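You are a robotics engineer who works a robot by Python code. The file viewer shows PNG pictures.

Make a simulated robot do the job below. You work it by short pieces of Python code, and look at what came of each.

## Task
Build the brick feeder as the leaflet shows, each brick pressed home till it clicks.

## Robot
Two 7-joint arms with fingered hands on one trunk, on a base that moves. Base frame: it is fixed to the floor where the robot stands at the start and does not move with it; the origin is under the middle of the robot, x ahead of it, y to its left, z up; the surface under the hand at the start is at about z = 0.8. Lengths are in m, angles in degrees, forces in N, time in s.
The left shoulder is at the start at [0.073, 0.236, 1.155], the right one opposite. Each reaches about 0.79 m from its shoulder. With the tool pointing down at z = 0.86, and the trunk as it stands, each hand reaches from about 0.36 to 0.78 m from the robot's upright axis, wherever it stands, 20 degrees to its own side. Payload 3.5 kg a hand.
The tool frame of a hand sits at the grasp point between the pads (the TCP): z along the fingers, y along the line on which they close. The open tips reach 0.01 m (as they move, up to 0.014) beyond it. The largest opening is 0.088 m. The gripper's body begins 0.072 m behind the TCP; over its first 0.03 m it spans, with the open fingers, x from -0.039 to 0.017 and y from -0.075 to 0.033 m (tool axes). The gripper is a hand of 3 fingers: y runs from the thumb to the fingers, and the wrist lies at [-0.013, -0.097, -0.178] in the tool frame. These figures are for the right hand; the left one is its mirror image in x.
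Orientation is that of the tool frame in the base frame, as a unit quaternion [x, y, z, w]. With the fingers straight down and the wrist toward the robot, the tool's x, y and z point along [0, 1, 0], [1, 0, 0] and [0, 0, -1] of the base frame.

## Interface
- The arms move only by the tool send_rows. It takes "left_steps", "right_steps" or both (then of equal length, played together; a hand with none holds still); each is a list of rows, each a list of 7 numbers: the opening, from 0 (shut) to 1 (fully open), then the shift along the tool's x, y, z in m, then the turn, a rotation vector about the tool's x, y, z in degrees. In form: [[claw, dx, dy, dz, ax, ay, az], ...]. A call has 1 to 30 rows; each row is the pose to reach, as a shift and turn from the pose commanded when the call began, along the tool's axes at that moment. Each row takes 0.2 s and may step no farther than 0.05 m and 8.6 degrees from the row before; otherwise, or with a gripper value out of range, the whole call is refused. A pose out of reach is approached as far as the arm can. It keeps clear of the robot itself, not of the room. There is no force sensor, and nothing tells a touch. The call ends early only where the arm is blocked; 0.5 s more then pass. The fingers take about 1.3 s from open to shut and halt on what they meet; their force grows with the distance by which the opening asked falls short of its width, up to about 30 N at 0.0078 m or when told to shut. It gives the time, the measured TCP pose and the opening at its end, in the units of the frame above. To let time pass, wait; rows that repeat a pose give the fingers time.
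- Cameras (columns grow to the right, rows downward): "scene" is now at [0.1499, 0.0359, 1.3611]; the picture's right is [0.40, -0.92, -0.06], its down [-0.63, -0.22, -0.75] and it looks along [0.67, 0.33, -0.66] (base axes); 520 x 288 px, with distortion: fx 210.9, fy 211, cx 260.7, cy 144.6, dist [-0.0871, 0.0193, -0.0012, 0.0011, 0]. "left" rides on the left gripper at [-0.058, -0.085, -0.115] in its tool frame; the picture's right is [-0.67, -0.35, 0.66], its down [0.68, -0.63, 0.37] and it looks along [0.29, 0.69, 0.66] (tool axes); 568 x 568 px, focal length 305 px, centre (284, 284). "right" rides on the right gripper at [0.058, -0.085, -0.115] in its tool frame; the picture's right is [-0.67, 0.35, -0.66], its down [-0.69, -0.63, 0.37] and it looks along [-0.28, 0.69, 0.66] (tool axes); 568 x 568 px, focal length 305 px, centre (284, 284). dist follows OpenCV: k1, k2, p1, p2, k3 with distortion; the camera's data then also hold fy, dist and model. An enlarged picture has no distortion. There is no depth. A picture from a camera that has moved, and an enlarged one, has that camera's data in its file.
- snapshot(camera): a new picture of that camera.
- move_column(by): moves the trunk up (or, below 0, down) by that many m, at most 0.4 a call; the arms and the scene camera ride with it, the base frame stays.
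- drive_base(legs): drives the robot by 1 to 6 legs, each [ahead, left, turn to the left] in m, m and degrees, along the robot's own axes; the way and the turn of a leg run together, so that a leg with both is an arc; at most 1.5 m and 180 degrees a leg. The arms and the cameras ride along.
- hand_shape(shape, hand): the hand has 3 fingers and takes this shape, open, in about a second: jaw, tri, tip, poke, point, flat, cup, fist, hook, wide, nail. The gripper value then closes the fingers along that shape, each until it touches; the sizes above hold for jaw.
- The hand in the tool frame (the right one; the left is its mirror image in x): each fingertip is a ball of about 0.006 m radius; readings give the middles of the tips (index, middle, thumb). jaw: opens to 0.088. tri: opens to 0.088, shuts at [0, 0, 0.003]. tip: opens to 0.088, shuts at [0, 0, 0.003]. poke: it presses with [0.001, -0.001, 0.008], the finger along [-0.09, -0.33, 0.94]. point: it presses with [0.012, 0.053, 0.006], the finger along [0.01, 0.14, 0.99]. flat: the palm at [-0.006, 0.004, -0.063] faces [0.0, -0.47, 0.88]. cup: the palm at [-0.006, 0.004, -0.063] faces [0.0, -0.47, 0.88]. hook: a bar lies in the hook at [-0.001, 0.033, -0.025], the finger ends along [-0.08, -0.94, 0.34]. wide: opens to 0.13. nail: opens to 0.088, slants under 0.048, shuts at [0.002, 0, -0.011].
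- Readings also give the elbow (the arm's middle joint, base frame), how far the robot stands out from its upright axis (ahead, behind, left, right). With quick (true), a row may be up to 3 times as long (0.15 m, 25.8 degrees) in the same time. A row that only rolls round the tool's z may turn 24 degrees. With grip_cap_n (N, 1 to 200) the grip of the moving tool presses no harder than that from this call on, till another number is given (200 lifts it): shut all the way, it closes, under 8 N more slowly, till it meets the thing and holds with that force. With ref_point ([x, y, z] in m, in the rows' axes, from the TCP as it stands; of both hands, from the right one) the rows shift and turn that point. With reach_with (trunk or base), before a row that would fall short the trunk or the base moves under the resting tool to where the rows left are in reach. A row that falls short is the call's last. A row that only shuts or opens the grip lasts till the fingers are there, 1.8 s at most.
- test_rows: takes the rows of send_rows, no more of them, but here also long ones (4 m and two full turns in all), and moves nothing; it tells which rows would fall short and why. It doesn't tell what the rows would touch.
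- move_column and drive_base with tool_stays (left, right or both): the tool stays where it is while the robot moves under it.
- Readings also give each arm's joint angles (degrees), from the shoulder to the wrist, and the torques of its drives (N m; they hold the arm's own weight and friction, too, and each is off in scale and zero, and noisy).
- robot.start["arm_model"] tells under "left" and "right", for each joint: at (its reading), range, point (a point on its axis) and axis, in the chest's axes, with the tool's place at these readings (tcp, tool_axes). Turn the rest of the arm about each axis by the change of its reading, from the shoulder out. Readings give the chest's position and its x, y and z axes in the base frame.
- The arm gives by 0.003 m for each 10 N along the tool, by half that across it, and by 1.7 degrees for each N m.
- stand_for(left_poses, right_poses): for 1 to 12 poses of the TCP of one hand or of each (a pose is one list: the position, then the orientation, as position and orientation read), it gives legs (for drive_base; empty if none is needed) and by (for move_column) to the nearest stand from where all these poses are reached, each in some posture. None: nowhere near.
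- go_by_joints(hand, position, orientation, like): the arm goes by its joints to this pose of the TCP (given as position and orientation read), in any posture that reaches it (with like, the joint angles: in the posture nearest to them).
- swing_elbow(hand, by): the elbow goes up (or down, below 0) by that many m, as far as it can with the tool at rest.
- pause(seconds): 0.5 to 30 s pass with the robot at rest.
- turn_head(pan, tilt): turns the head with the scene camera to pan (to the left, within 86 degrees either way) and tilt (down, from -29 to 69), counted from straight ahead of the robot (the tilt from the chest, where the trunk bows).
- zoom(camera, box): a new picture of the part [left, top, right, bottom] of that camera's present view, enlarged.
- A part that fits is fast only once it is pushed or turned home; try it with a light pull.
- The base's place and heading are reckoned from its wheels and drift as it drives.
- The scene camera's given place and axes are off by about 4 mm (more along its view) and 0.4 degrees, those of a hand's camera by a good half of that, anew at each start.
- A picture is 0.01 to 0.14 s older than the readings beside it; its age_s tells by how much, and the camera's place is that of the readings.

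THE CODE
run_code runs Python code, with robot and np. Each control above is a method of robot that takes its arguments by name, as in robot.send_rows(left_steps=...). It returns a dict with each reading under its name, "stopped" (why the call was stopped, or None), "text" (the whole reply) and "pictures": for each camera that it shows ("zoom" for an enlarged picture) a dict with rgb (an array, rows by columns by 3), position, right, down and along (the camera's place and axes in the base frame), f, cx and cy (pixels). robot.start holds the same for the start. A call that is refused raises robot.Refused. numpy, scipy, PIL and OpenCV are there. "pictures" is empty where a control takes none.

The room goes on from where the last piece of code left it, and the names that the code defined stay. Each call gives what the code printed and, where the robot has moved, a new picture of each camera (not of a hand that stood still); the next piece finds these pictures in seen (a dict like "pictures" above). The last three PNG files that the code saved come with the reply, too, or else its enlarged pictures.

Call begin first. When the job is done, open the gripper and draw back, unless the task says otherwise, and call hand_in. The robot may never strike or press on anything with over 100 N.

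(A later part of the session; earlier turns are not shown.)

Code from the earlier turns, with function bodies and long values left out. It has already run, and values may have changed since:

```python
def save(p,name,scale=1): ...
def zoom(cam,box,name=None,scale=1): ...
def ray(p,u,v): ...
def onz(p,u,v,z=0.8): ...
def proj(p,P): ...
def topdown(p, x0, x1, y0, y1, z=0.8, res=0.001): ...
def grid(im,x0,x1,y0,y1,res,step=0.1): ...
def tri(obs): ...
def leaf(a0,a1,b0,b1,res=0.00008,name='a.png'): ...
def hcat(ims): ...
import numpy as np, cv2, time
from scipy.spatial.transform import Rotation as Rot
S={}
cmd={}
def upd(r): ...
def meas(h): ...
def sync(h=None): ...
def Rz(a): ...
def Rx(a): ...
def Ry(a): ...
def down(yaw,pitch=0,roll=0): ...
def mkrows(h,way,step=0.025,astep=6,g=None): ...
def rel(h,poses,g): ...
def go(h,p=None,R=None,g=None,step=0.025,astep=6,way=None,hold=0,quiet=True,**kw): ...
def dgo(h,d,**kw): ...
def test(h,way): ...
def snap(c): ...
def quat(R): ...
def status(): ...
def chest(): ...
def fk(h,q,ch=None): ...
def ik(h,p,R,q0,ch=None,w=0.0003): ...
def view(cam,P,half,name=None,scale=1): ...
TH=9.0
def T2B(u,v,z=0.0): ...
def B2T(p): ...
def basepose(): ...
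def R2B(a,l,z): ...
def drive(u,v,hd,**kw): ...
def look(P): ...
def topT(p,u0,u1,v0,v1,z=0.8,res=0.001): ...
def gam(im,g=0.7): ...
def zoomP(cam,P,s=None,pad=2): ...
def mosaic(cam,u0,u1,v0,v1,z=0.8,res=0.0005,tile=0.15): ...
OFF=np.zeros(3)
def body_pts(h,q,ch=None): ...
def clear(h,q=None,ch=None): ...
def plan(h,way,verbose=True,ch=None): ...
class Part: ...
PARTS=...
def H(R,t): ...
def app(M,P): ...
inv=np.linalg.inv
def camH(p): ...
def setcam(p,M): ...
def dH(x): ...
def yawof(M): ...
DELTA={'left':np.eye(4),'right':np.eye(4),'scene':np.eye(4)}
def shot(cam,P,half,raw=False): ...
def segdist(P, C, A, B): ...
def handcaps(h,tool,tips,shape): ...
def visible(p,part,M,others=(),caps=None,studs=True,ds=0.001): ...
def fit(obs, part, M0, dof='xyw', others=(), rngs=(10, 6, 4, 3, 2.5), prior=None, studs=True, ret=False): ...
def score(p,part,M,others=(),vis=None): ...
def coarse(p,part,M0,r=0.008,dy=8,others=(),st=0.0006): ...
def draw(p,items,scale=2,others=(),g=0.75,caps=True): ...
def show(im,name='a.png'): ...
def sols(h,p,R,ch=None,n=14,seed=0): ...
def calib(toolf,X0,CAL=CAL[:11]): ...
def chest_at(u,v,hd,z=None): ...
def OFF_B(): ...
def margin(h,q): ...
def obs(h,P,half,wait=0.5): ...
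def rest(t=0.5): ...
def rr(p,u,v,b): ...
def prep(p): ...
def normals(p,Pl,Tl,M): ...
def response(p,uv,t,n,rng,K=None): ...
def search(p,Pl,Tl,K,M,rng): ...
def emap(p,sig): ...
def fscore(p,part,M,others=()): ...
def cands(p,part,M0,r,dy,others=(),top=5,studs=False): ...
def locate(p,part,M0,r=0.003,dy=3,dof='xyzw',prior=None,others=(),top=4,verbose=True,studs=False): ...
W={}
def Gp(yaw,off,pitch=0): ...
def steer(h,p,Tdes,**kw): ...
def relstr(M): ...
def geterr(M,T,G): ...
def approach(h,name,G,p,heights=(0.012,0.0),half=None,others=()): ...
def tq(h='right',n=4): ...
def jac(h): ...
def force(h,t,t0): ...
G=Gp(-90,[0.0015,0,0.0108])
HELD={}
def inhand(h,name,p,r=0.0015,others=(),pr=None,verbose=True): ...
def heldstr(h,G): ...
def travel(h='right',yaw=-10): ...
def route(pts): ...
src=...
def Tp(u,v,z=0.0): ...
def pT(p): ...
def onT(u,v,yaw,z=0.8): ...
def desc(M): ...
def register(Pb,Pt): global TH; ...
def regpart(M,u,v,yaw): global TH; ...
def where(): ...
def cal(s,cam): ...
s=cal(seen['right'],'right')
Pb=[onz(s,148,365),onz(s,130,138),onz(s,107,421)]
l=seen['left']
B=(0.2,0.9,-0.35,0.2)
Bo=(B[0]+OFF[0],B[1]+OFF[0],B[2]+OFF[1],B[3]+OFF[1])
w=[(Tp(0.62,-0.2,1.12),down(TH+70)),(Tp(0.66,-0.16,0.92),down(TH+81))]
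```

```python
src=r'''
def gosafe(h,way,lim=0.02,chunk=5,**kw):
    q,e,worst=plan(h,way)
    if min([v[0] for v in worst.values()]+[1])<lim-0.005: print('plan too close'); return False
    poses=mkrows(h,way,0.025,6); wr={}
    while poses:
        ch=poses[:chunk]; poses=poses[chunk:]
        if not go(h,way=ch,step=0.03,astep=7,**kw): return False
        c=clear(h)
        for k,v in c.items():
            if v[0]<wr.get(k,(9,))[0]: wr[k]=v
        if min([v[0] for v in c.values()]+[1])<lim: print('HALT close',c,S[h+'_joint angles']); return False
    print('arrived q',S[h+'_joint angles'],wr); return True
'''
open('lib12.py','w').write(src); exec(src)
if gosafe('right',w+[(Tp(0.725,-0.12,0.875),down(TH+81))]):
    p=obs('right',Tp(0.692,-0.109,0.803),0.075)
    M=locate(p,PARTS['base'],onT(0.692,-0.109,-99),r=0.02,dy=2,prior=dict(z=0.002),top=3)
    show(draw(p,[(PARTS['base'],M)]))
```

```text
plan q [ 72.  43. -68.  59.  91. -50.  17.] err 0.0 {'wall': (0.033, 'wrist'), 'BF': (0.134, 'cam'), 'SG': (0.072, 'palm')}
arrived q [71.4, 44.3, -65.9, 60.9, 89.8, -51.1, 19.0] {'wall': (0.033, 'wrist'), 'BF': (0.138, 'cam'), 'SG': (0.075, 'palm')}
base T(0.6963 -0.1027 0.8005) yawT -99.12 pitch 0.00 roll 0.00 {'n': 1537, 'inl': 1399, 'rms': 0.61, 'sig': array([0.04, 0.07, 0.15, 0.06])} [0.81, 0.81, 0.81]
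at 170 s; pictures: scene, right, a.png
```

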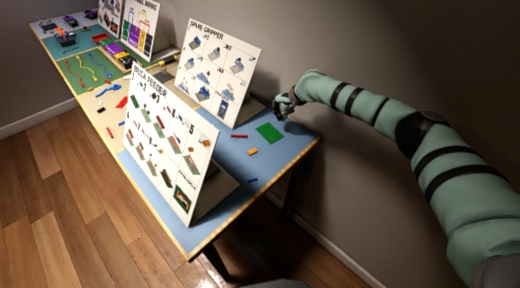

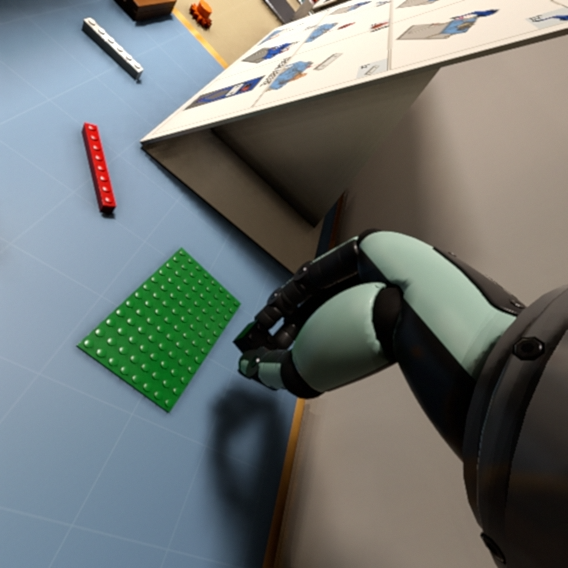

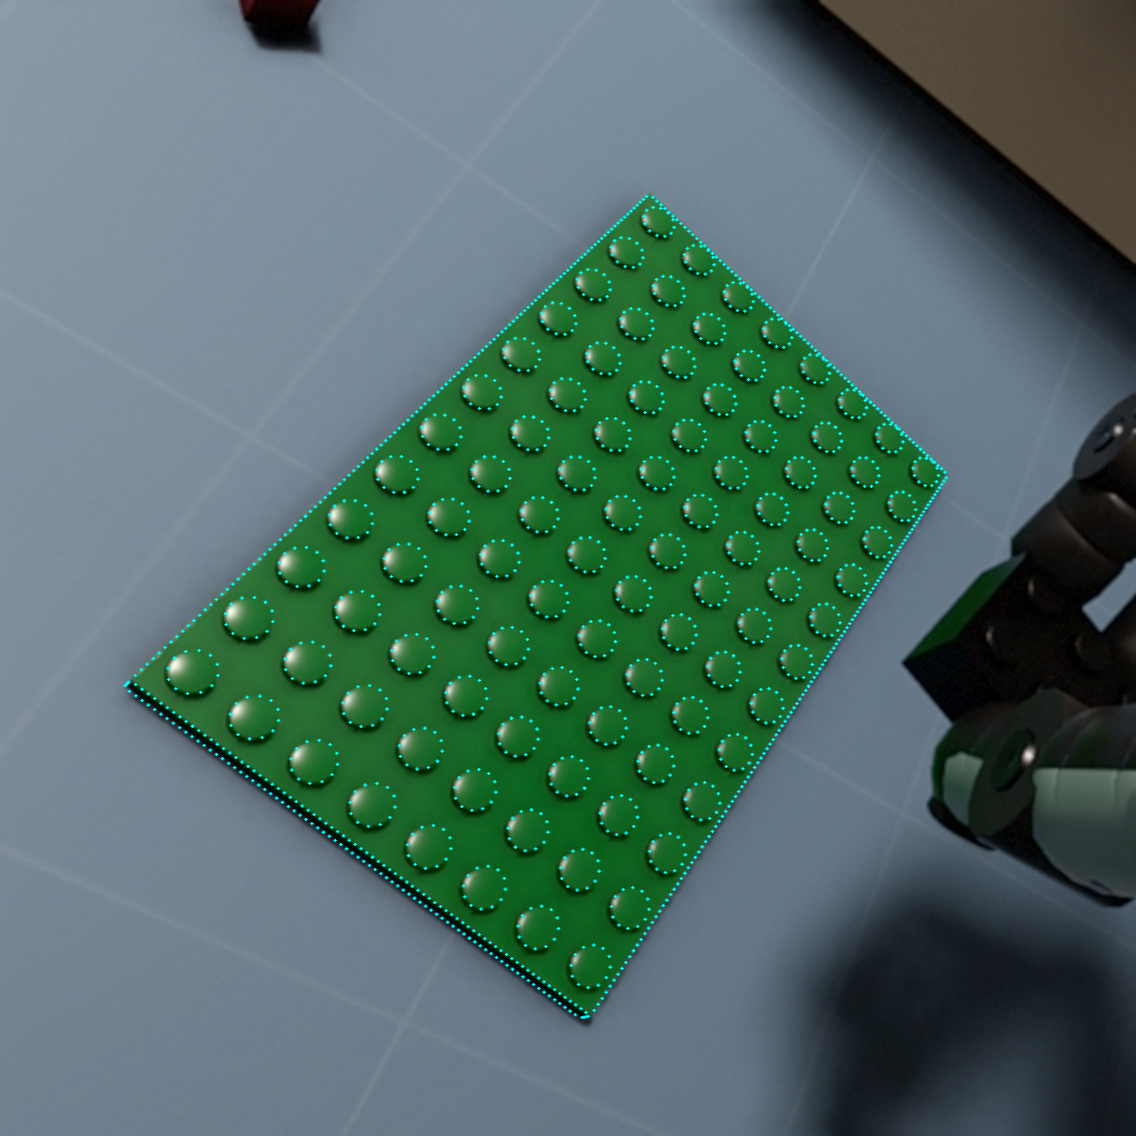

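```python
src=r'''
def tg(x,y,z,yaw=0): return H(Rz(yaw),np.array([x,y,z])/1000.)
TGT=dict(blkA=tg(-24,-4,3.2,-90),blkB=tg(24,-4,3.2,-90),plate=tg(0,0,12.8),tile=tg(-8,-4,16),slope=tg(24,-4,16),or24=tg(-32,0,16,-90),
  redA=tg(8,4,16),redB=tg(8,-12,16),blk16=tg(8,-12,25.6),wh16=tg(8,4,25.6),blue=tg(-36,0,25.6,-90),or13=tg(36,-4,25.6,-90))
PLACED=[]
class Asm:
    name='asm'; a=0.048
    def __init__(s): s.items=[(PARTS['base'],np.eye(4))]+[(PARTS[n],TGT[n]) for n in PLACED]; s.cache={}
    def hits(s,P,C):
        h=np.zeros(len(P),bool)
        for o,M in s.items: Mi=inv(M); h|=o.hits(app(Mi,P),app(Mi,C))
        return h
    def samples(s,C,ds=0.001,studs=True):
        key=(tuple(np.round(C/0.002).astype(int)),ds,studs)
        if key in s.cache: return s.cache[key]
        A=[];B=[];Kk=[]
        for o,M in s.items:
            P,Tn,K=o.samples(app(inv(M),C),ds,studs); P=app(M,P); Tn=Tn@M[:3,:3].T; ok=np.ones(len(P),bool)
            for o2,M2 in s.items:
                if o2 is not o: Mi=inv(M2); ok&=~o2.hits(app(Mi,P),app(Mi,C))
            A.append(P[ok]);B.append(Tn[ok]);Kk.append(K[ok])
        s.cache[key]=(np.concatenate(A),np.concatenate(B),np.concatenate(Kk)); return s.cache[key]
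def fitbase(p,others=(),r=0.002,verbose=True,dy=0.0):
    W['base']=locate(p,ASM,W['base'],r=r,dy=dy,dof='xyzw',prior=dict(z=0.001),others=others,top=2,verbose=verbose,studs=True); return W['base']
def perr(name,M):
    T=W['base']@TGT[name]; Bm=W['base'][:3,:3]
    return Bm.T@(M[:3,3]-T[:3,3])*1000, Bm.T@Rot.from_matrix(M[:3,:3]@T[:3,:3].T).as_rotvec(degrees=True)
def see(h,name,half=0.035,r=0.0015,pr=None,verbose=False,wait=0.5):
    ctr=(W['base']@TGT[name])[:3,3]*0.5+0.5*app(H(cmd[h][1],cmd[h][0]),HELD[h][:3,3])
    p=obs(h,ctr,half,wait); part=PARTS[name]
    fitbase(p,[(part,p['tool']@HELD[h])],verbose=verbose)
    M=inhand(h,name,p,r=r,others=[(ASM,W['base'])],pr=pr,verbose=verbose); p['M']=M; p['B']=W['base'].copy(); W[name]=M
    e,a=perr(name,M); T=inv(W['base'])@p['tool']
    print('%s err(base axes) mm %s deg %s | tool %s | cmd-tool %s w %.4f'%(name,np.round(e,2),np.round(a,1),np.round(T[:3,3]*1000,2),np.round((cmd[h][0]-p['tool'][:3,3])*1000,1),p['w']))
    return p
def aim(h,name,p,d=(0,0,0),rot=True,**kw):
    T=W['base']@H(np.eye(3),np.array(d)/1000.)@TGT[name]; Td=T@inv(HELD[h])
    if not rot: Td=p['tool'].copy(); Td[:3,3]+=T[:3,3]-p['M'][:3,3]
    kw.setdefault('step',0.01); return steer(h,p,Td,**kw)
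def pic(p,name,scale=2,g=0.55):
    o=[(PARTS[name],p['M']),(ASM,p['B'])]
    return draw(p,[(ASM,p['B'],(255,255,0)),(PARTS[name],p['M'])],scale,others=o,g=g)
'''
open('lib13.py','w').write(src); exec(src); ASM=Asm()
W['base']=M; regpart(M,0.692,-0.109,-99) if False else None
OFF[:2]=B2T(M[:3,3])[:2]-[0.693,-0.107]
p['M']=inhand('right','blkA',p); print(relstr(HELD['right']@G))
aim('right','blkA',p,(0,0,20),step=0.02); print(clear('right'))
t=time.time(); p=see('right','blkA',verbose=True); print(time.time()-t)
aim('right','blkA',p,(0,0,6)); p=see('right','blkA',verbose=True); print(clear('right'))
show(pic(p,'blkA'))
```

```text
blkA T(0.7237 -0.1271 0.8636) yawT 161.11 pitch -0.39 roll 0.88 {'n': 86, 'inl': 80, 'rms': 0.6, 'sig': array([0.3 , 0.49, 0.52, 1.56, 1.13, 1.05])} [0.75, 0.75, 0.75]
mm [ 0.17 -0.22  0.03] deg [0.72 0.47 9.85]
{'SG': (0.033, 'palm'), 'wall': (0.052, 'wrist')}
asm T(0.6941 -0.1070 0.8006) yawT -99.02 pitch 0.00 roll 0.00 {'n': 489, 'inl': 462, 'rms': 0.6, 'sig': array([0.05, 0.11, 0.17, 0.08])} [0.82, 0.82]
blkA T(0.6928 -0.0814 0.8222) yawT 169.75 pitch 0.17 roll -0.81 {'n': 81, 'inl': 74, 'rms': 0.61, 'sig': array([0.16, 0.43, 0.5 , 0.89, 0.62, 0.56])} [0.88, 0.89, 0.88]
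blkA err(base axes) mm [-1.06 -1.3  18.33] deg [ 0.2  0.8 -1.2] | tool [-25.3   -6.41  32.42] | cmd-tool [-1.3  0.6  2. ] w 0.0101
4.8284220695495605
asm T(0.6941 -0.1073 0.8005) yawT -99.03 pitch 0.00 roll 0.00 {'n': 449, 'inl': 422, 'rms': 0.63, 'sig': array([0.05, 0.11, 0.16, 0.08])} [0.82, 0.82]
blkA T(0.6935 -0.0822 0.8108) yawT 170.50 pitch 0.23 roll 0.46 {'n': 82, 'inl': 76, 'rms': 0.65, 'sig': array([0.16, 0.49, 0.5 , 0.99, 0.6 , 0.57])} [0.88, 0.88, 0.89]
blkA err(base axes) mm [-0.7  -0.55  7.08] deg [ 0.2 -0.5 -0.5] | tool [-25.24  -5.7   21.17] | cmd-tool [-0.7  0.   1. ] w 0.0101
{'SG': (0.034, 'palm'), 'wall': (0.05, 'wrist')}
at 173 s; pictures: scene, right, a.png
```

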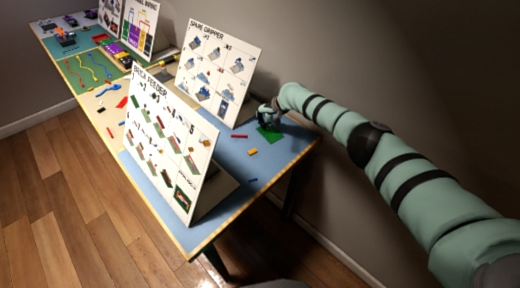

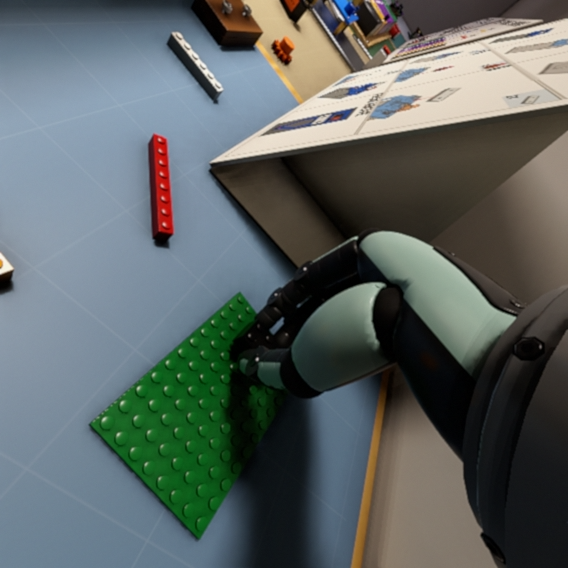

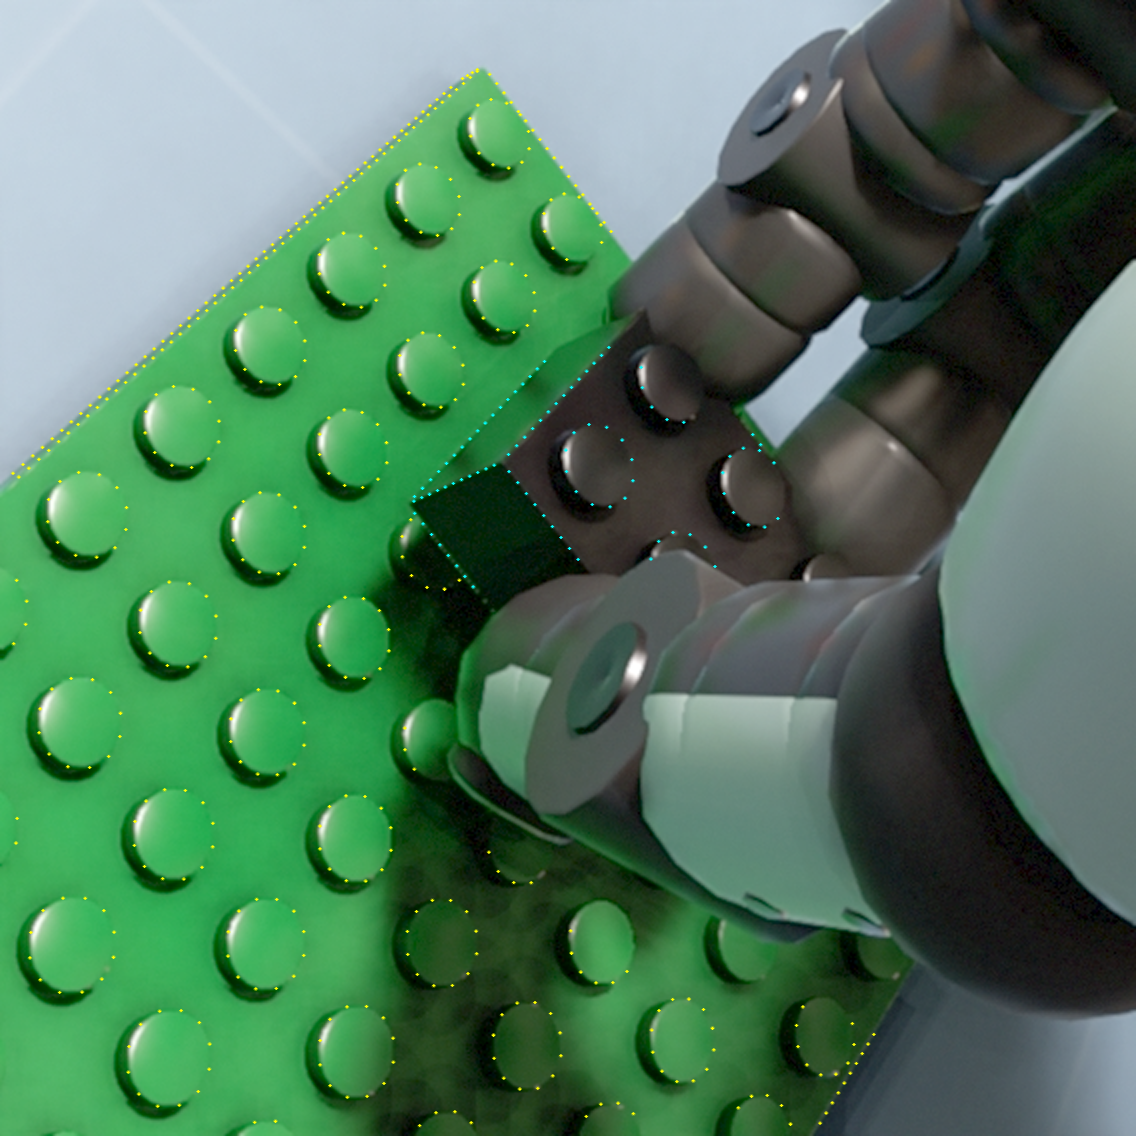

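```python
for i in range(3):
    aim('right','blkA',p,(0,0,3.0)); p=see('right','blkA',half=0.028)
t0=tq(); print(t0); print(S['right_joint torques'])
show(pic(p,'blkA'))
```

```text
blkA err(base axes) mm [1.18 0.66 3.89] deg [-0.  -0.6  1.7] | tool [-23.53  -4.89  17.98] | cmd-tool [-1.4  1.   0.4] w 0.0100
blkA err(base axes) mm [ 0.61 -0.39  3.19] deg [-0.1  0.2  0.4] | tool [-23.95  -5.9   17.25] | cmd-tool [-0.9  2.   0.2] w 0.0100
blkA err(base axes) mm [ 0.24 -0.22  2.5 ] deg [ 0.2  0.6 -0.4] | tool [-24.31  -5.61  16.5 ] | cmd-tool [-0.6  1.5  0.3] w 0.0091
[16.005  5.     1.885  1.54   0.23   0.31   0.08 ]
[16.07, 5.2, 1.94, 1.64, 0.23, 0.32, 0.07]
at 178 s; pictures: scene, right, a.png
```

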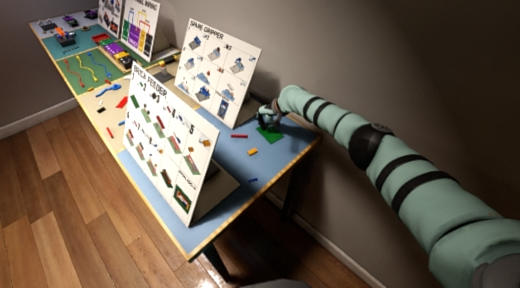

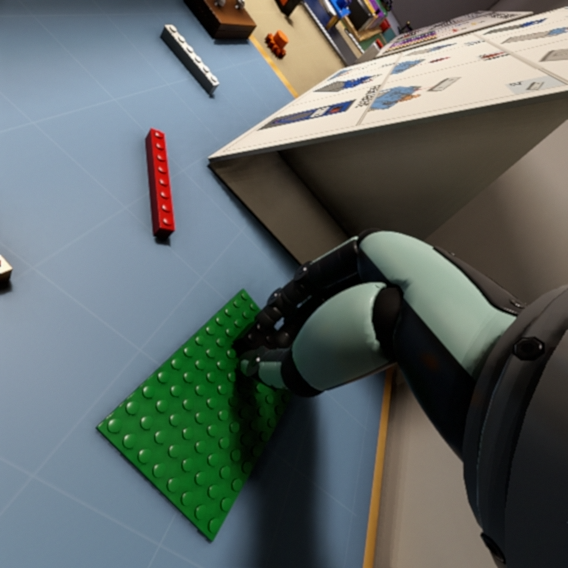

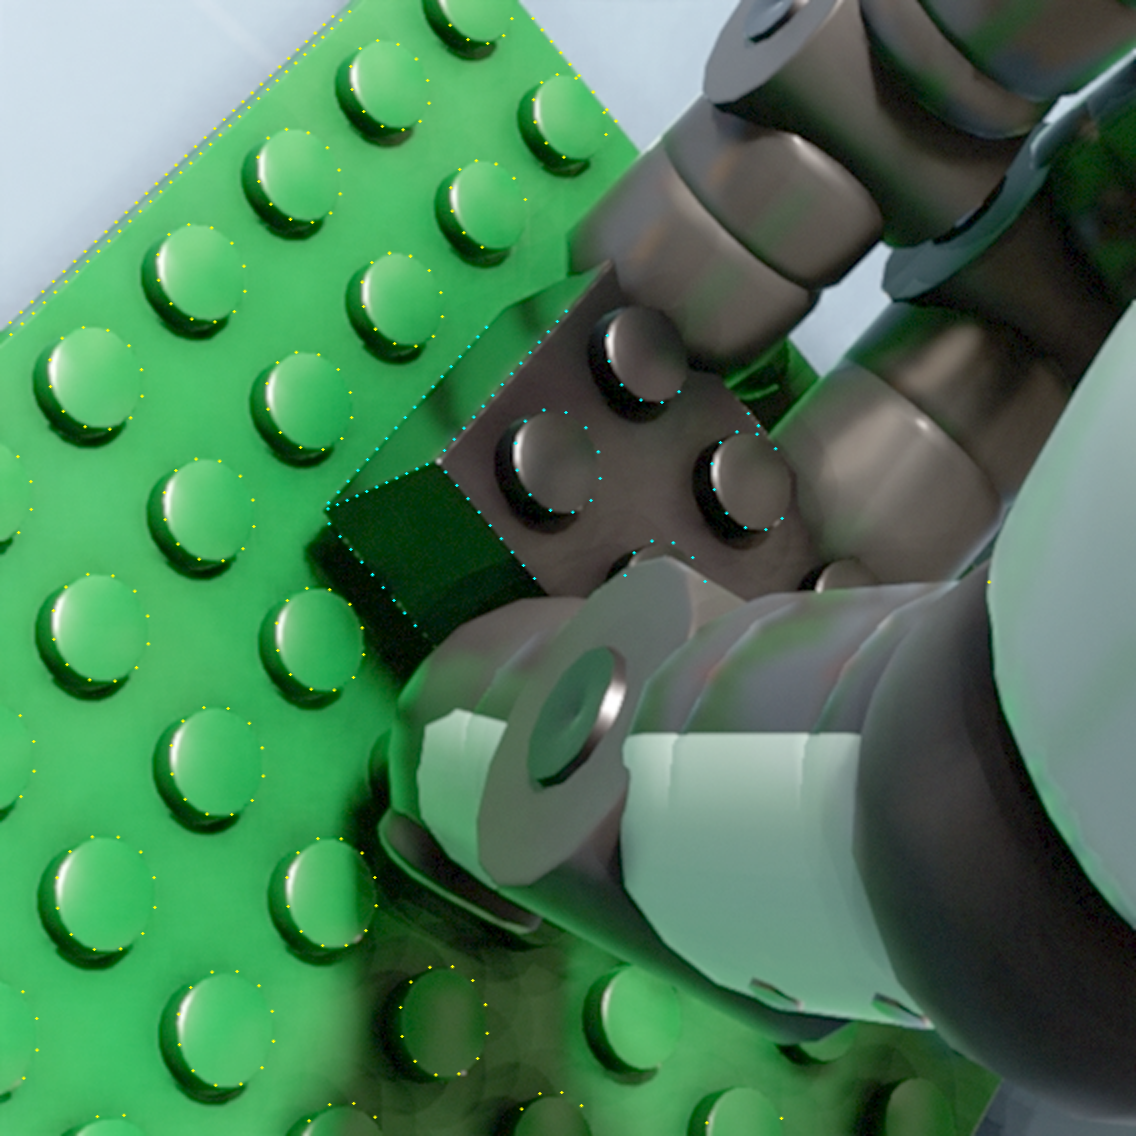

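```python
for i in range(5):
    dgo('right',[0,0,-0.001]); p=see('right','blkA',half=0.028); print('   F',np.round(force('right',tq(n=3),t0),1),S['right_fingertips'])
show(pic(p,'blkA'))
```

```text
blkA err(base axes) mm [-0.56 -0.42  1.21] deg [-0.   0.2 -1.7] | tool [-24.72  -5.47  15.26] | cmd-tool [-0.2  1.8  0.6] w 0.0110
   F [-0.1 -0.1 -0. ] [[0.0055, 0.0102, 0.004], [-0.0092, 0.0076, 0.0034], [0.0006, -0.0136, 0.0027]]
blkA err(base axes) mm [-0.5  -0.31  1.17] deg [ 0.   0.3 -1.2] | tool [-24.73  -5.52  15.27] | cmd-tool [-0.2  1.8 -0.4] w 0.0107
   F [ 0.1 -0.2  0.2] [[0.0055, 0.0102, 0.004], [-0.0092, 0.0076, 0.0034], [-0.0004, -0.0144, 0.0026]]
blkA err(base axes) mm [-0.84 -0.23  0.04] deg [ 0.   0.9 -1.1] | tool [-24.62  -5.73  14.09] | cmd-tool [ 0.3  1.2 -0. ] w 0.0108
   F [-0.3 -0.2 -2.5] [[0.0055, 0.0102, 0.004], [-0.0092, 0.0076, 0.0034], [-0.0004, -0.0144, 0.0026]]
blkA err(base axes) mm [-1.49 -0.34 -0.28] deg [ 0.1  1.  -0.7] | tool [-25.07  -6.15  13.76] | cmd-tool [ 1.4  1.1 -0.6] w 0.0108
   F [-0.9 -0.2 -4.2] [[0.0055, 0.0102, 0.004], [-0.0092, 0.0076, 0.0034], [-0.0004, -0.0144, 0.0026]]
blkA err(base axes) mm [-1.49 -0.46 -0.2 ] deg [ 0.1  1.2 -0.3] | tool [-24.85  -6.39  13.81] | cmd-tool [ 0.2  1.1 -1.9] w 0.0108
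   F [-1.1 -0.2 -5.9] [[0.0055, 0.0102, 0.004], [-0.0092, 0.0076, 0.0034], [-0.0004, -0.0144, 0.0026]]
at 191 s; pictures: scene, a.png
```

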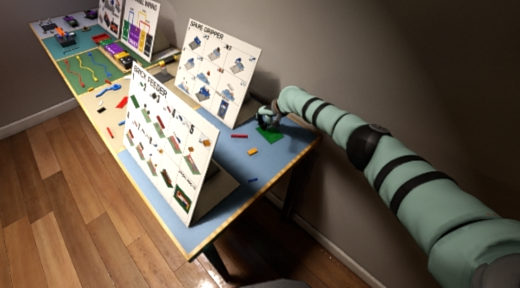

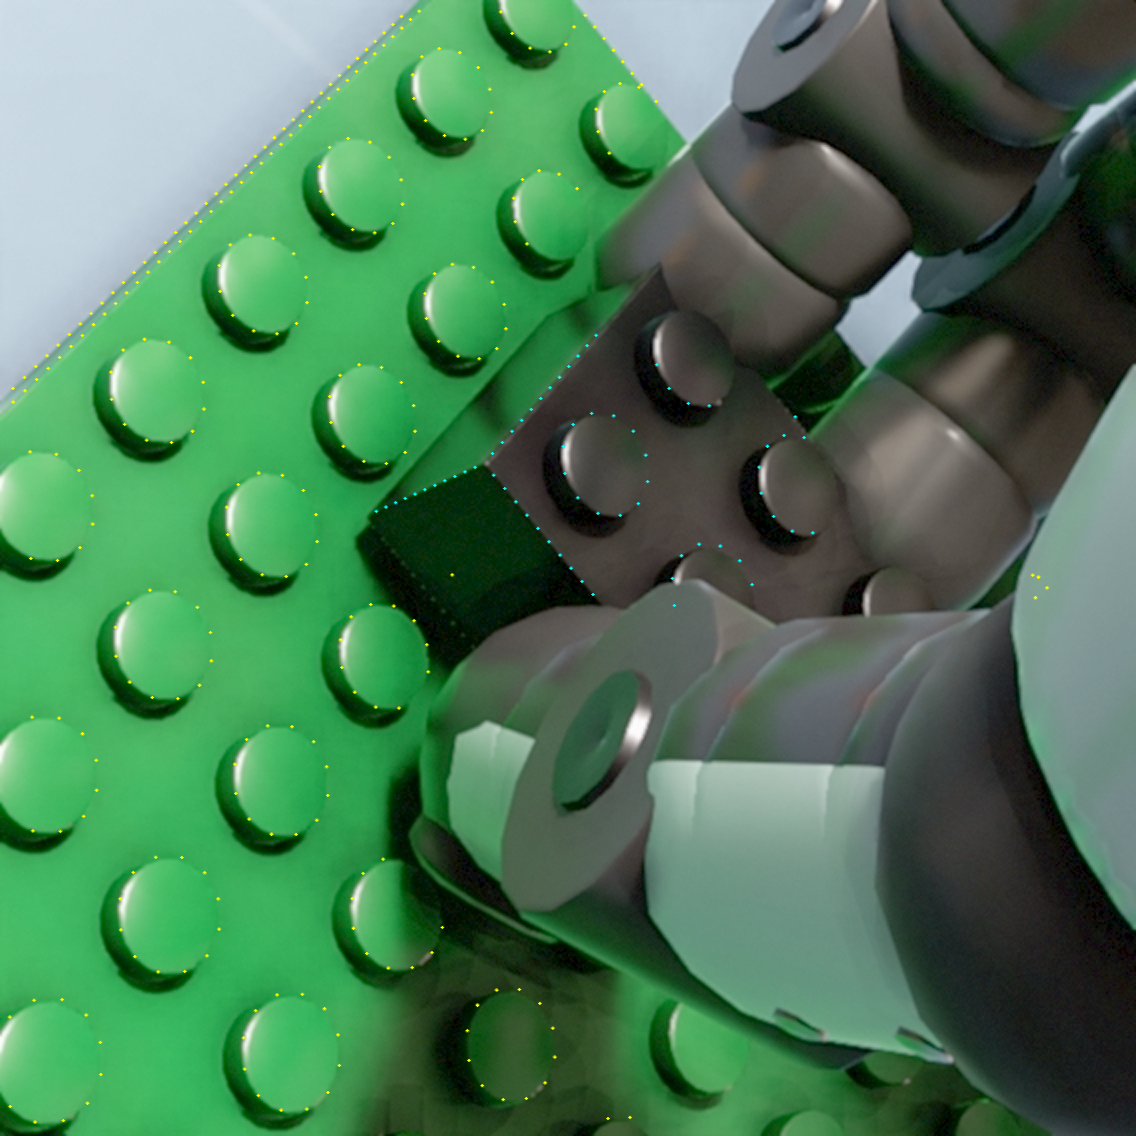

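```python
for dz in [0,0.8,1.6]:
    M0=W['base']@H(np.eye(3),[0,0,dz/1000])@TGT['blkA']; Mz=locate(p,PARTS['blkA'],M0,r=0.002,dy=1,dof='xyw',prior={},verbose=False); print(dz,perr('blkA',Mz),round(fscore(p,PARTS['blkA'],Mz),3))
dgo('right',[0,0,0.0015])
go('right',g=0.3,hold=1)
p=obs('right',W['blkA'][:3,3],0.03); print(S['right_grip_width'])
def lookpart(p,name,M0,r=0.002,dof='xyzw',prior=None,others=None):
    fitbase(p,[(PARTS[name],M0)],verbose=False)
    M=locate(p,PARTS[name],M0,r=r,dy=2,dof=dof,prior=prior or dict(z=0.003),verbose=False,top=3,studs=True,others=others if others is not None else []); p['M']=M; p['B']=W['base'].copy()
    e,a=perr(name,M); print(name,'err',np.round(e,2),np.round(a,1),round(fscore(p,PARTS[name],M),2)); return M
M=lookpart(p,'blkA',W['base']@H(np.eye(3),[0,0,0.001])@TGT['blkA']); i1=pic(p,'blkA',1)
dgo('right',[0,0,0.02],step=0.01)
p1=obs('right',W['blkA'][:3,3],0.03); M=lookpart(p1,'blkA',M); i2=pic(p1,'blkA',1)
show(hcat([i1,i2]))
```

```text
0 (array([-0.9798, -0.5507,  0.    ]), array([ 0.    ,  0.    , -0.6019])) 0.826
0.8 (array([-0.3857, -0.7695,  0.8   ]), array([ 0.    ,  0.    , -0.5912])) 0.818
1.6 (array([ 0.2407, -0.9841,  1.6   ]), array([ 0.    ,  0.    , -0.7132])) 0.807
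0.0268
blkA err [ 4.73 -0.75  0.68] [0.  0.  0.9] 0.71
blkA err [ 4.91 -0.58  0.03] [0.  0.  2.7] 0.83
at 195 s; pictures: scene, right, a.png
```

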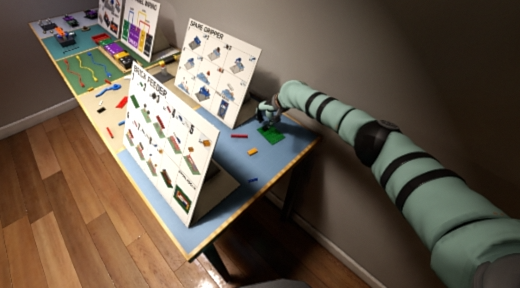

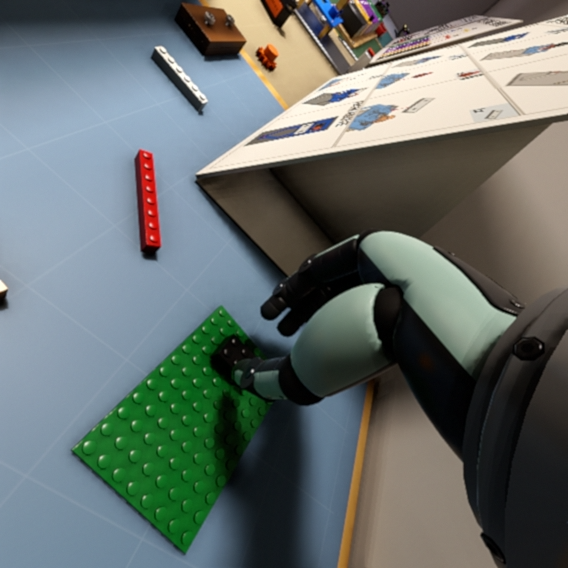

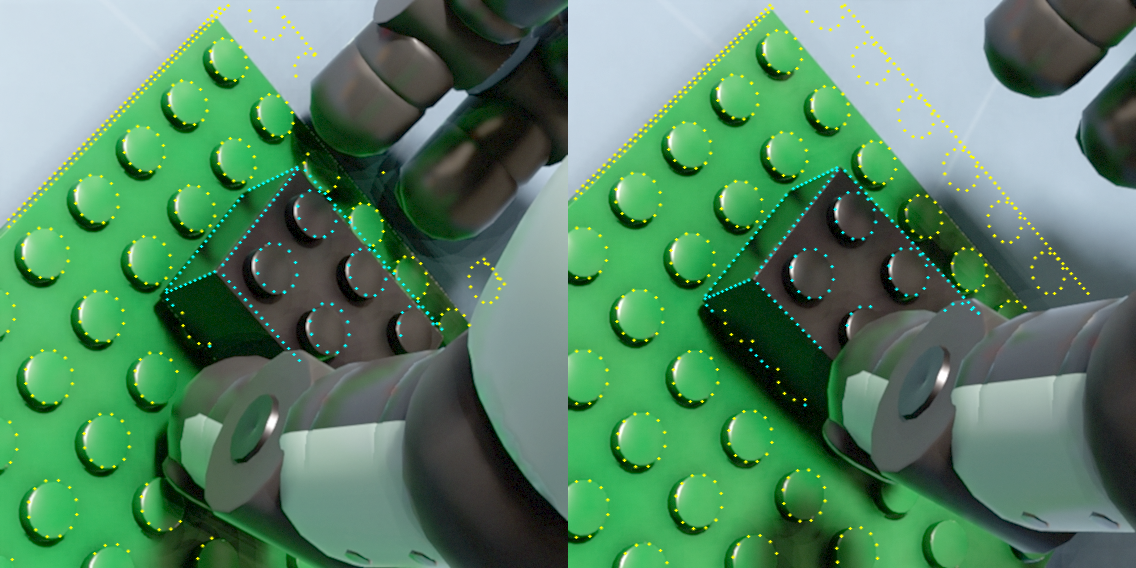

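```python
src=r'''
def findbase(h='right',r=0.012,dy=4,half=0.07,others=(),name=None):
    p=obs(h,W['base'][:3,3],half)
    W['base']=locate(p,ASM,W['base'],r=r,dy=dy,prior=dict(z=0.001),top=4,others=others); p['B']=W['base'].copy()
    return p
def inbase(p):
    # picture re-expressed in the baseplate's frame
    q=setcam(p,inv(p['B'])@camH(p))
    if 'tool' in p: q['tool']=inv(p['B'])@p['tool']
    return q
def multi(ps,name,Mb0,dof='xyzrpw',others=(),prior=None):
    qs=[inbase(p) for p in ps]
    M,info=fit(qs,PARTS[name],Mb0,dof,others,rngs=(6,4,3,2.5,2),prior=prior or dict(r=0.1,p=0.1))
    e,a=perr(name,W['base']@M); print(name,'multi err',np.round(e,2),np.round(a,1),info,[round(fscore(q,PARTS[name],M,others),2) for q in qs]); return M,qs
'''
open('lib14.py','w').write(src); exec(src)
gosafe('right',[(Tp(0.715,-0.125,0.87),down(TH+85))])
pa=findbase()
Mb=tg(-27,-4.5,4.5,-90)
def closeview(Mb,name,half=0.03):
    p=obs('right',(W['base']@Mb)[:3,3],half); fitbase(p,[(PARTS[name],W['base']@Mb)],verbose=False); p['B']=W['base'].copy(); return p
v1=closeview(Mb,'blkA')
gosafe('right',[(Tp(0.70,-0.135,0.86),down(TH+20))])
v2=closeview(Mb,'blkA')
M1=locate(inbase(v1),PARTS['blkA'],Mb,r=0.003,dy=3,prior=dict(z=0.002),verbose=False)
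Mb,qs=multi([v1,v2],'blkA',M1)
show(hcat([draw(q,[(ASM,np.eye(4),(255,255,0)),(PARTS['blkA'],Mb)],1,others=[(PARTS['blkA'],Mb)],g=0.55) for q in qs]))
```

```text
plan q [ 70.  42. -63.  58.  92. -52.  12.] err 0.0 {'SG': (0.053, 'palm'), 'wall': (0.036, 'wrist')}
arrived q [70.9, 44.1, -66.1, 61.1, 92.5, -49.8, 13.3] {'SG': (0.077, 'palm'), 'wall': (0.038, 'wrist')}
asm T(0.6937 -0.1134 0.8006) yawT -98.04 pitch 0.00 roll 0.00 {'n': 1511, 'inl': 1271, 'rms': 0.58, 'sig': array([0.03, 0.07, 0.13, 0.05])} [0.8, 0.8, 0.8, 0.8]
plan q [ 73.  34. -69.  65.  65. -91. 114.] err 0.0 {'SG': (0.078, 'palm'), 'wall': (0.061, 'wrist'), 'BF': (0.12, 'wrist')}
arrived q [75.3, 35.8, -73.4, 67.2, 68.0, -89.7, 117.1] {'SG': (0.088, 'palm'), 'wall': (0.076, 'palm'), 'BF': (0.117, 'wrist')}
blkA multi err [-1.72 -1.03  1.83] [-0.1 -0.9  2.9] {'n': 426, 'inl': 345, 'rms': 0.68, 'sig': array([0.07, 0.05, 0.09, 0.31, 0.37, 0.19])} [0.78, 0.77]
at 202 s; pictures: scene, right, a.png
```

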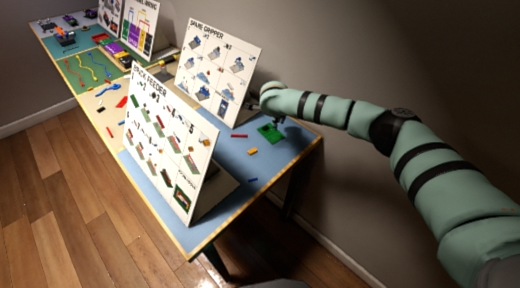

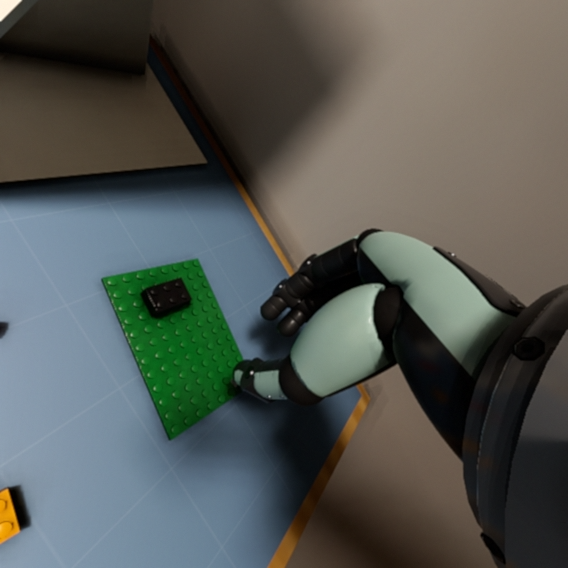

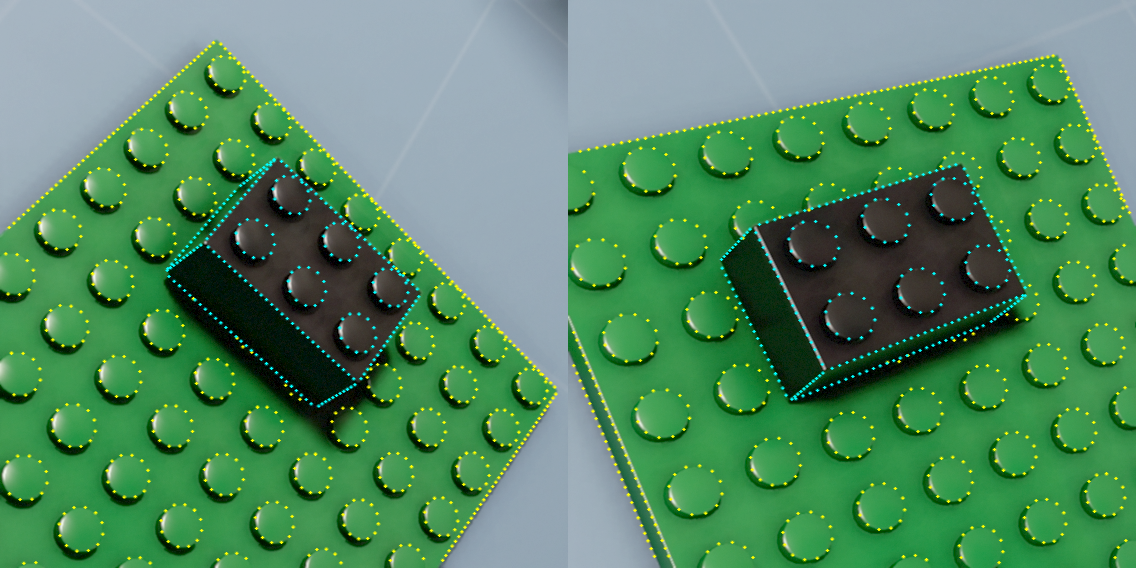

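```python
upd(robot.hand_shape(shape='tip',hand='right')); go('right',g=0.32,hold=1)
W['blkA']=W['base']@Mb
G=Gp(-90,[0.0,0,0.0122])
Td=W['blkA']@G
gosafe('right',[(Td[:3,3]+[0,0,0.035],Td[:3,:3])])
def overbase(h,name,Mb,G,heights):
    # steer tool to a part that lies on the assembly, using the baseplate as the reference
    for dz in heights+[None]:
        p=obs(h,(W['base']@Mb)[:3,3],0.035); fitbase(p,[(PARTS[name],W['base']@Mb)],verbose=False); p['B']=W['base'].copy(); W[name]=W['base']@Mb; p['M']=W[name]
        print('  err',relstr(geterr(W[name],p['tool'],G)),clear(h))
        if dz is None: return p
        Td=W[name]@G; Td[2,3]+=dz; steer(h,p,Td,step=0.01)
p=overbase('right','blkA',Mb,G,[0.01,0.0,0.0])
go('right',g=0.0,hold=2,grip_cap_n=5)
p=obs('right',W['blkA'][:3,3],0.028); print(S['right_grip_width'],S['right_fingertips'])
def touchfit(p,name,M0=None,z=1.8,r=0.002,dy=4):
    fitbase(p,[(PARTS[name],W[name])],verbose=False); p['B']=W['base'].copy()
    Mb=inv(W['base'])@(W[name] if M0 is None else M0); Mb=H(Rz(yawof(Mb)),[Mb[0,3],Mb[1,3],TGT[name][2,3]+z/1000])
    M=locate(p,PARTS[name],W['base']@Mb,r=r,dy=dy,dof='xyrpw',prior=dict(r=0.01,p=0.01),verbose=False,top=4,studs=True); p['M']=M; W[name]=M
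    e,a=perr(name,M); T=inv(W['base'])@p['tool']
    print(name,'touch err',np.round(e,2),np.round(a,1),'sc',round(fscore(p,PARTS[name],M),2),'| tool',np.round(T[:3,3]*1000,2),'base',desc(W['base'])[:34]); return M
M=touchfit(p,'blkA'); HELD['right']=inv(p['tool'])@M; print(relstr(HELD['right']@G))
show(pic(p,'blkA'))
```

```text
plan q [ 73.  31. -62.  45.  91. -52.   8.] err 0.0 {'BF': (0.131, 'wrist'), 'SG': (0.033, 'palm'), 'wall': (0.058, 'wrist')}
arrived q [73.4, 32.9, -65.1, 47.1, 92.1, -50.6, 10.0] {'BF': (0.147, 'wrist'), 'SG': (0.034, 'palm'), 'wall': (0.061, 'wrist')}
  err mm [ 0.66  0.09 33.57] deg [ 0.13  0.06 -0.01] {'SG': (0.034, 'palm'), 'wall': (0.061, 'wrist')}
  err mm [-1.43  0.95 10.14] deg [ 0.2   0.09 -0.06] {'SG': (0.04, 'palm'), 'wall': (0.059, 'wrist')}
  err mm [ 0.6   0.02 -0.86] deg [-0.   -0.31 -0.14] {'SG': (0.041, 'palm'), 'wall': (0.06, 'wrist')}
right at [0.6821 0.0434 0.8167] err mm [-1.1  1.3 -3.3] deg [-0.02  0.09  0.3 ] w 0.0294 elbow [0.6678, -0.3295, 1.073]
  err mm [ 0.09 -0.55  0.07] deg [-0.32  0.06  0.37] {'SG': (0.041, 'palm'), 'wall': (0.06, 'wrist')}
right at [0.6821 0.0432 0.817 ] err mm [-1.1  1.1 -3. ] deg [-0.02  0.09  0.3 ] w 0.0119 elbow [0.6678, -0.3295, 1.073]
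0.012 [[-0.0007, 0.0123, 0.0028], [-0.0071, -0.0025, -0.0472], [0.0001, -0.0116, 0.0032]]
blkA touch err [-2.1  -1.05  1.8 ] [ 0.2 -0.1  3.1] sc 0.85 | tool [-25.13  -5.32  17.8 ] base T(0.6940 -0.1117 0.7997) yawT -98.
mm [-0.3   0.97  0.59] deg [-0.48 -0.21  0.45]
at 215 s; pictures: scene, right, a.png
```

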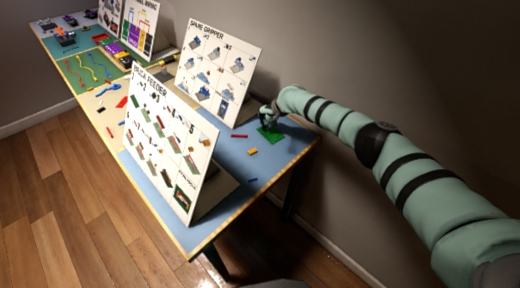

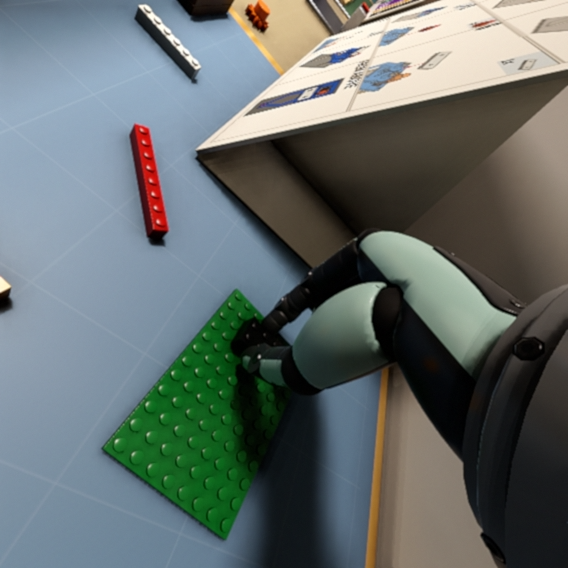

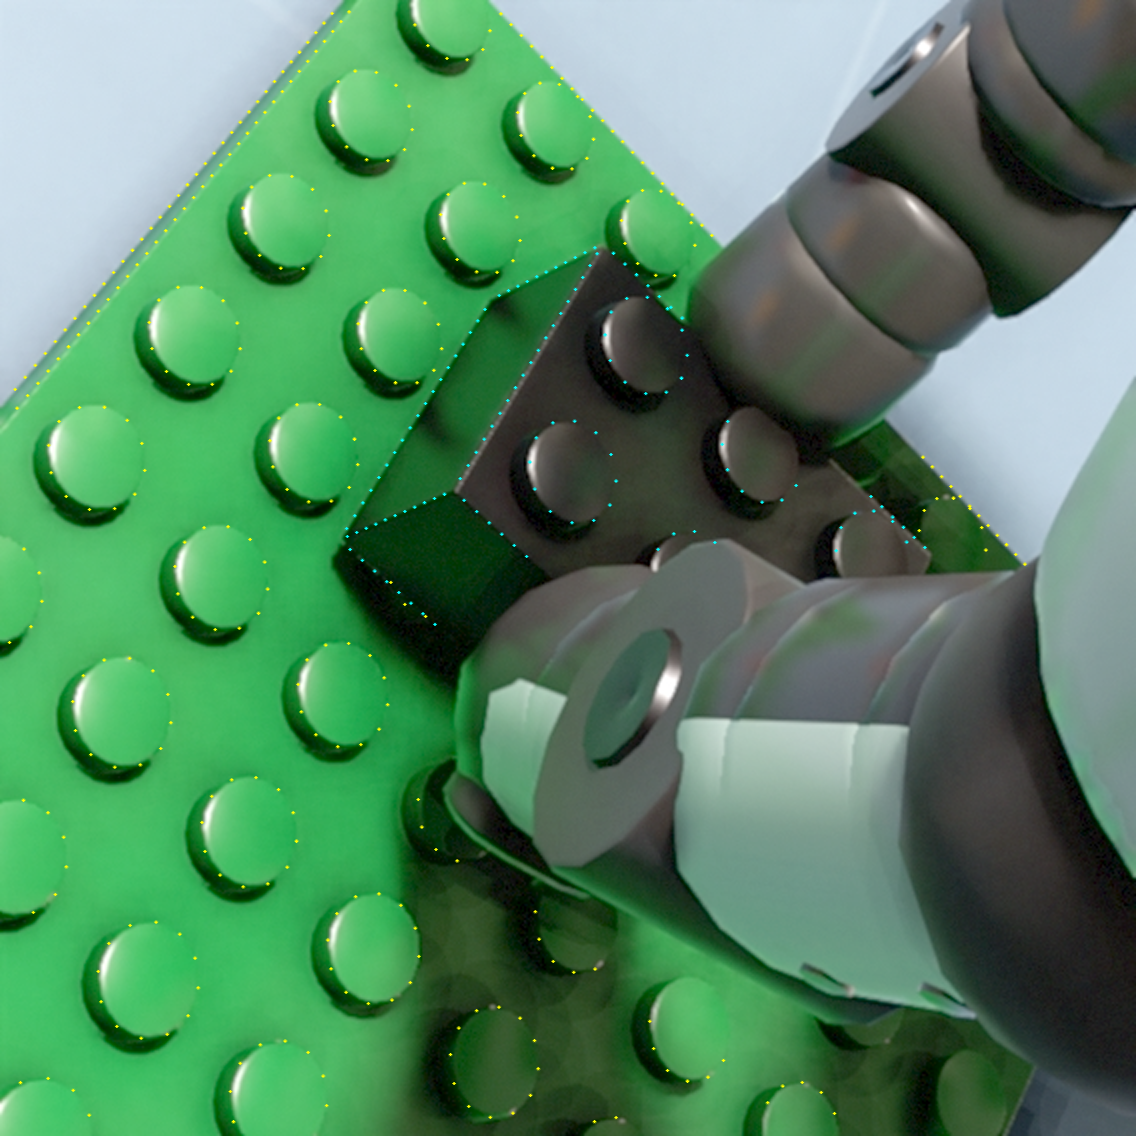

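```python
src=r'''
def inhand(h,name,p,r=0.0012,others=(),pr=None,verbose=True):
    part=PARTS[name]; M0=p['tool']@HELD[h]
    M=locate(p,part,M0,r=r,dy=1.5,dof='xyrpw',prior=pr or dict(r=0.03,p=0.03),others=others,top=2,verbose=verbose,studs=True)
    HELD[h]=inv(p['tool'])@M
    return M
def align(h,name,p,dz,n=4,tol=0.25,atol=0.7,half=0.03,d=(0,0)):
    for i in range(n):
        e,a=perr(name,p['M'])
        if i>0 and np.hypot(e[0]-d[0],e[1]-d[1])<tol and abs(a[2])<atol and abs(e[2]-dz)<1.0: break
        aim(h,name,p,(d[0],d[1],dz),rot=(abs(a[2])>atol*0.7 or np.hypot(a[0],a[1])>1.2)); p=see(h,name,half=half)
    return p
'''
open('lib15.py','w').write(src); exec(src)
dgo('right',[0,0,0.003]); p=see('right','blkA',half=0.028)
p=align('right','blkA',p,3.2,n=5,half=0.028)
t0=tq()
```

```text
blkA err(base axes) mm [ 0.42 -1.71  6.46] deg [0.  0.1 0.1] | tool [-24.06  -4.97  22.46] | cmd-tool [-1.3  0.7  0.4] w 0.0116
blkA err(base axes) mm [ 1.74 -1.92  6.49] deg [-0.5  0.  -2.8] | tool [-24.48  -4.59  22.49] | cmd-tool [ 1.6  1.2 -3.4] w 0.0116
right at [0.6845 0.0443 0.8216] err mm [-2.1 -0.1  5.1] deg [-0.12  0.22 -0.07] w 0.0116 elbow [0.6573, -0.3213, 1.0742]
blkA err(base axes) mm [ 0.58 -2.36  5.73] deg [-0.2 -0.3  0.4] | tool [-26.85  -3.57  21.74] | cmd-tool [ 1.7  0.5 -5.1] w 0.0115
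right at [0.686  0.0457 0.8225] err mm [-2.9  0.7  8.6] deg [-0.12  0.23  0.05] w 0.0117 elbow [0.6527, -0.3195, 1.0762]
blkA err(base axes) mm [ 0.82 -2.34  6.02] deg [-0.6 -0.5  0.7] | tool [-26.97  -2.27  22.03] | cmd-tool [ 2.3  0.6 -8.7] w 0.0117
right at [0.6891 0.0448 0.8232] err mm [-2.1 -0.9 12. ] deg [ 0.12  0.49 -0.14] w 0.012 elbow [0.6525, -0.3186, 1.0721]
blkA err(base axes) mm [ 0.76 -2.31  6.19] deg [-0.4 -0.3  0.7] | tool [-27.09  -0.32  22.25] | cmd-tool [  2.2   1.5 -12.1] w 0.0121
right at [0.6879 0.0458 0.8227] err mm [-5.6 -0.6 14.5] deg [-0.06  0.4   0.46] w 0.0126 elbow [0.654, -0.3205, 1.0732]
blkA err(base axes) mm [ 0.16 -2.12  5.35] deg [-0.3 -0.5  0.7] | tool [-27.4    0.92  21.47] | cmd-tool [  3.9   0.9 -13.6] w 0.0127
at 223 s; pictures: scene, right, left, 413_zoom.png, 417_zoom.png, 421_zoom.png
```

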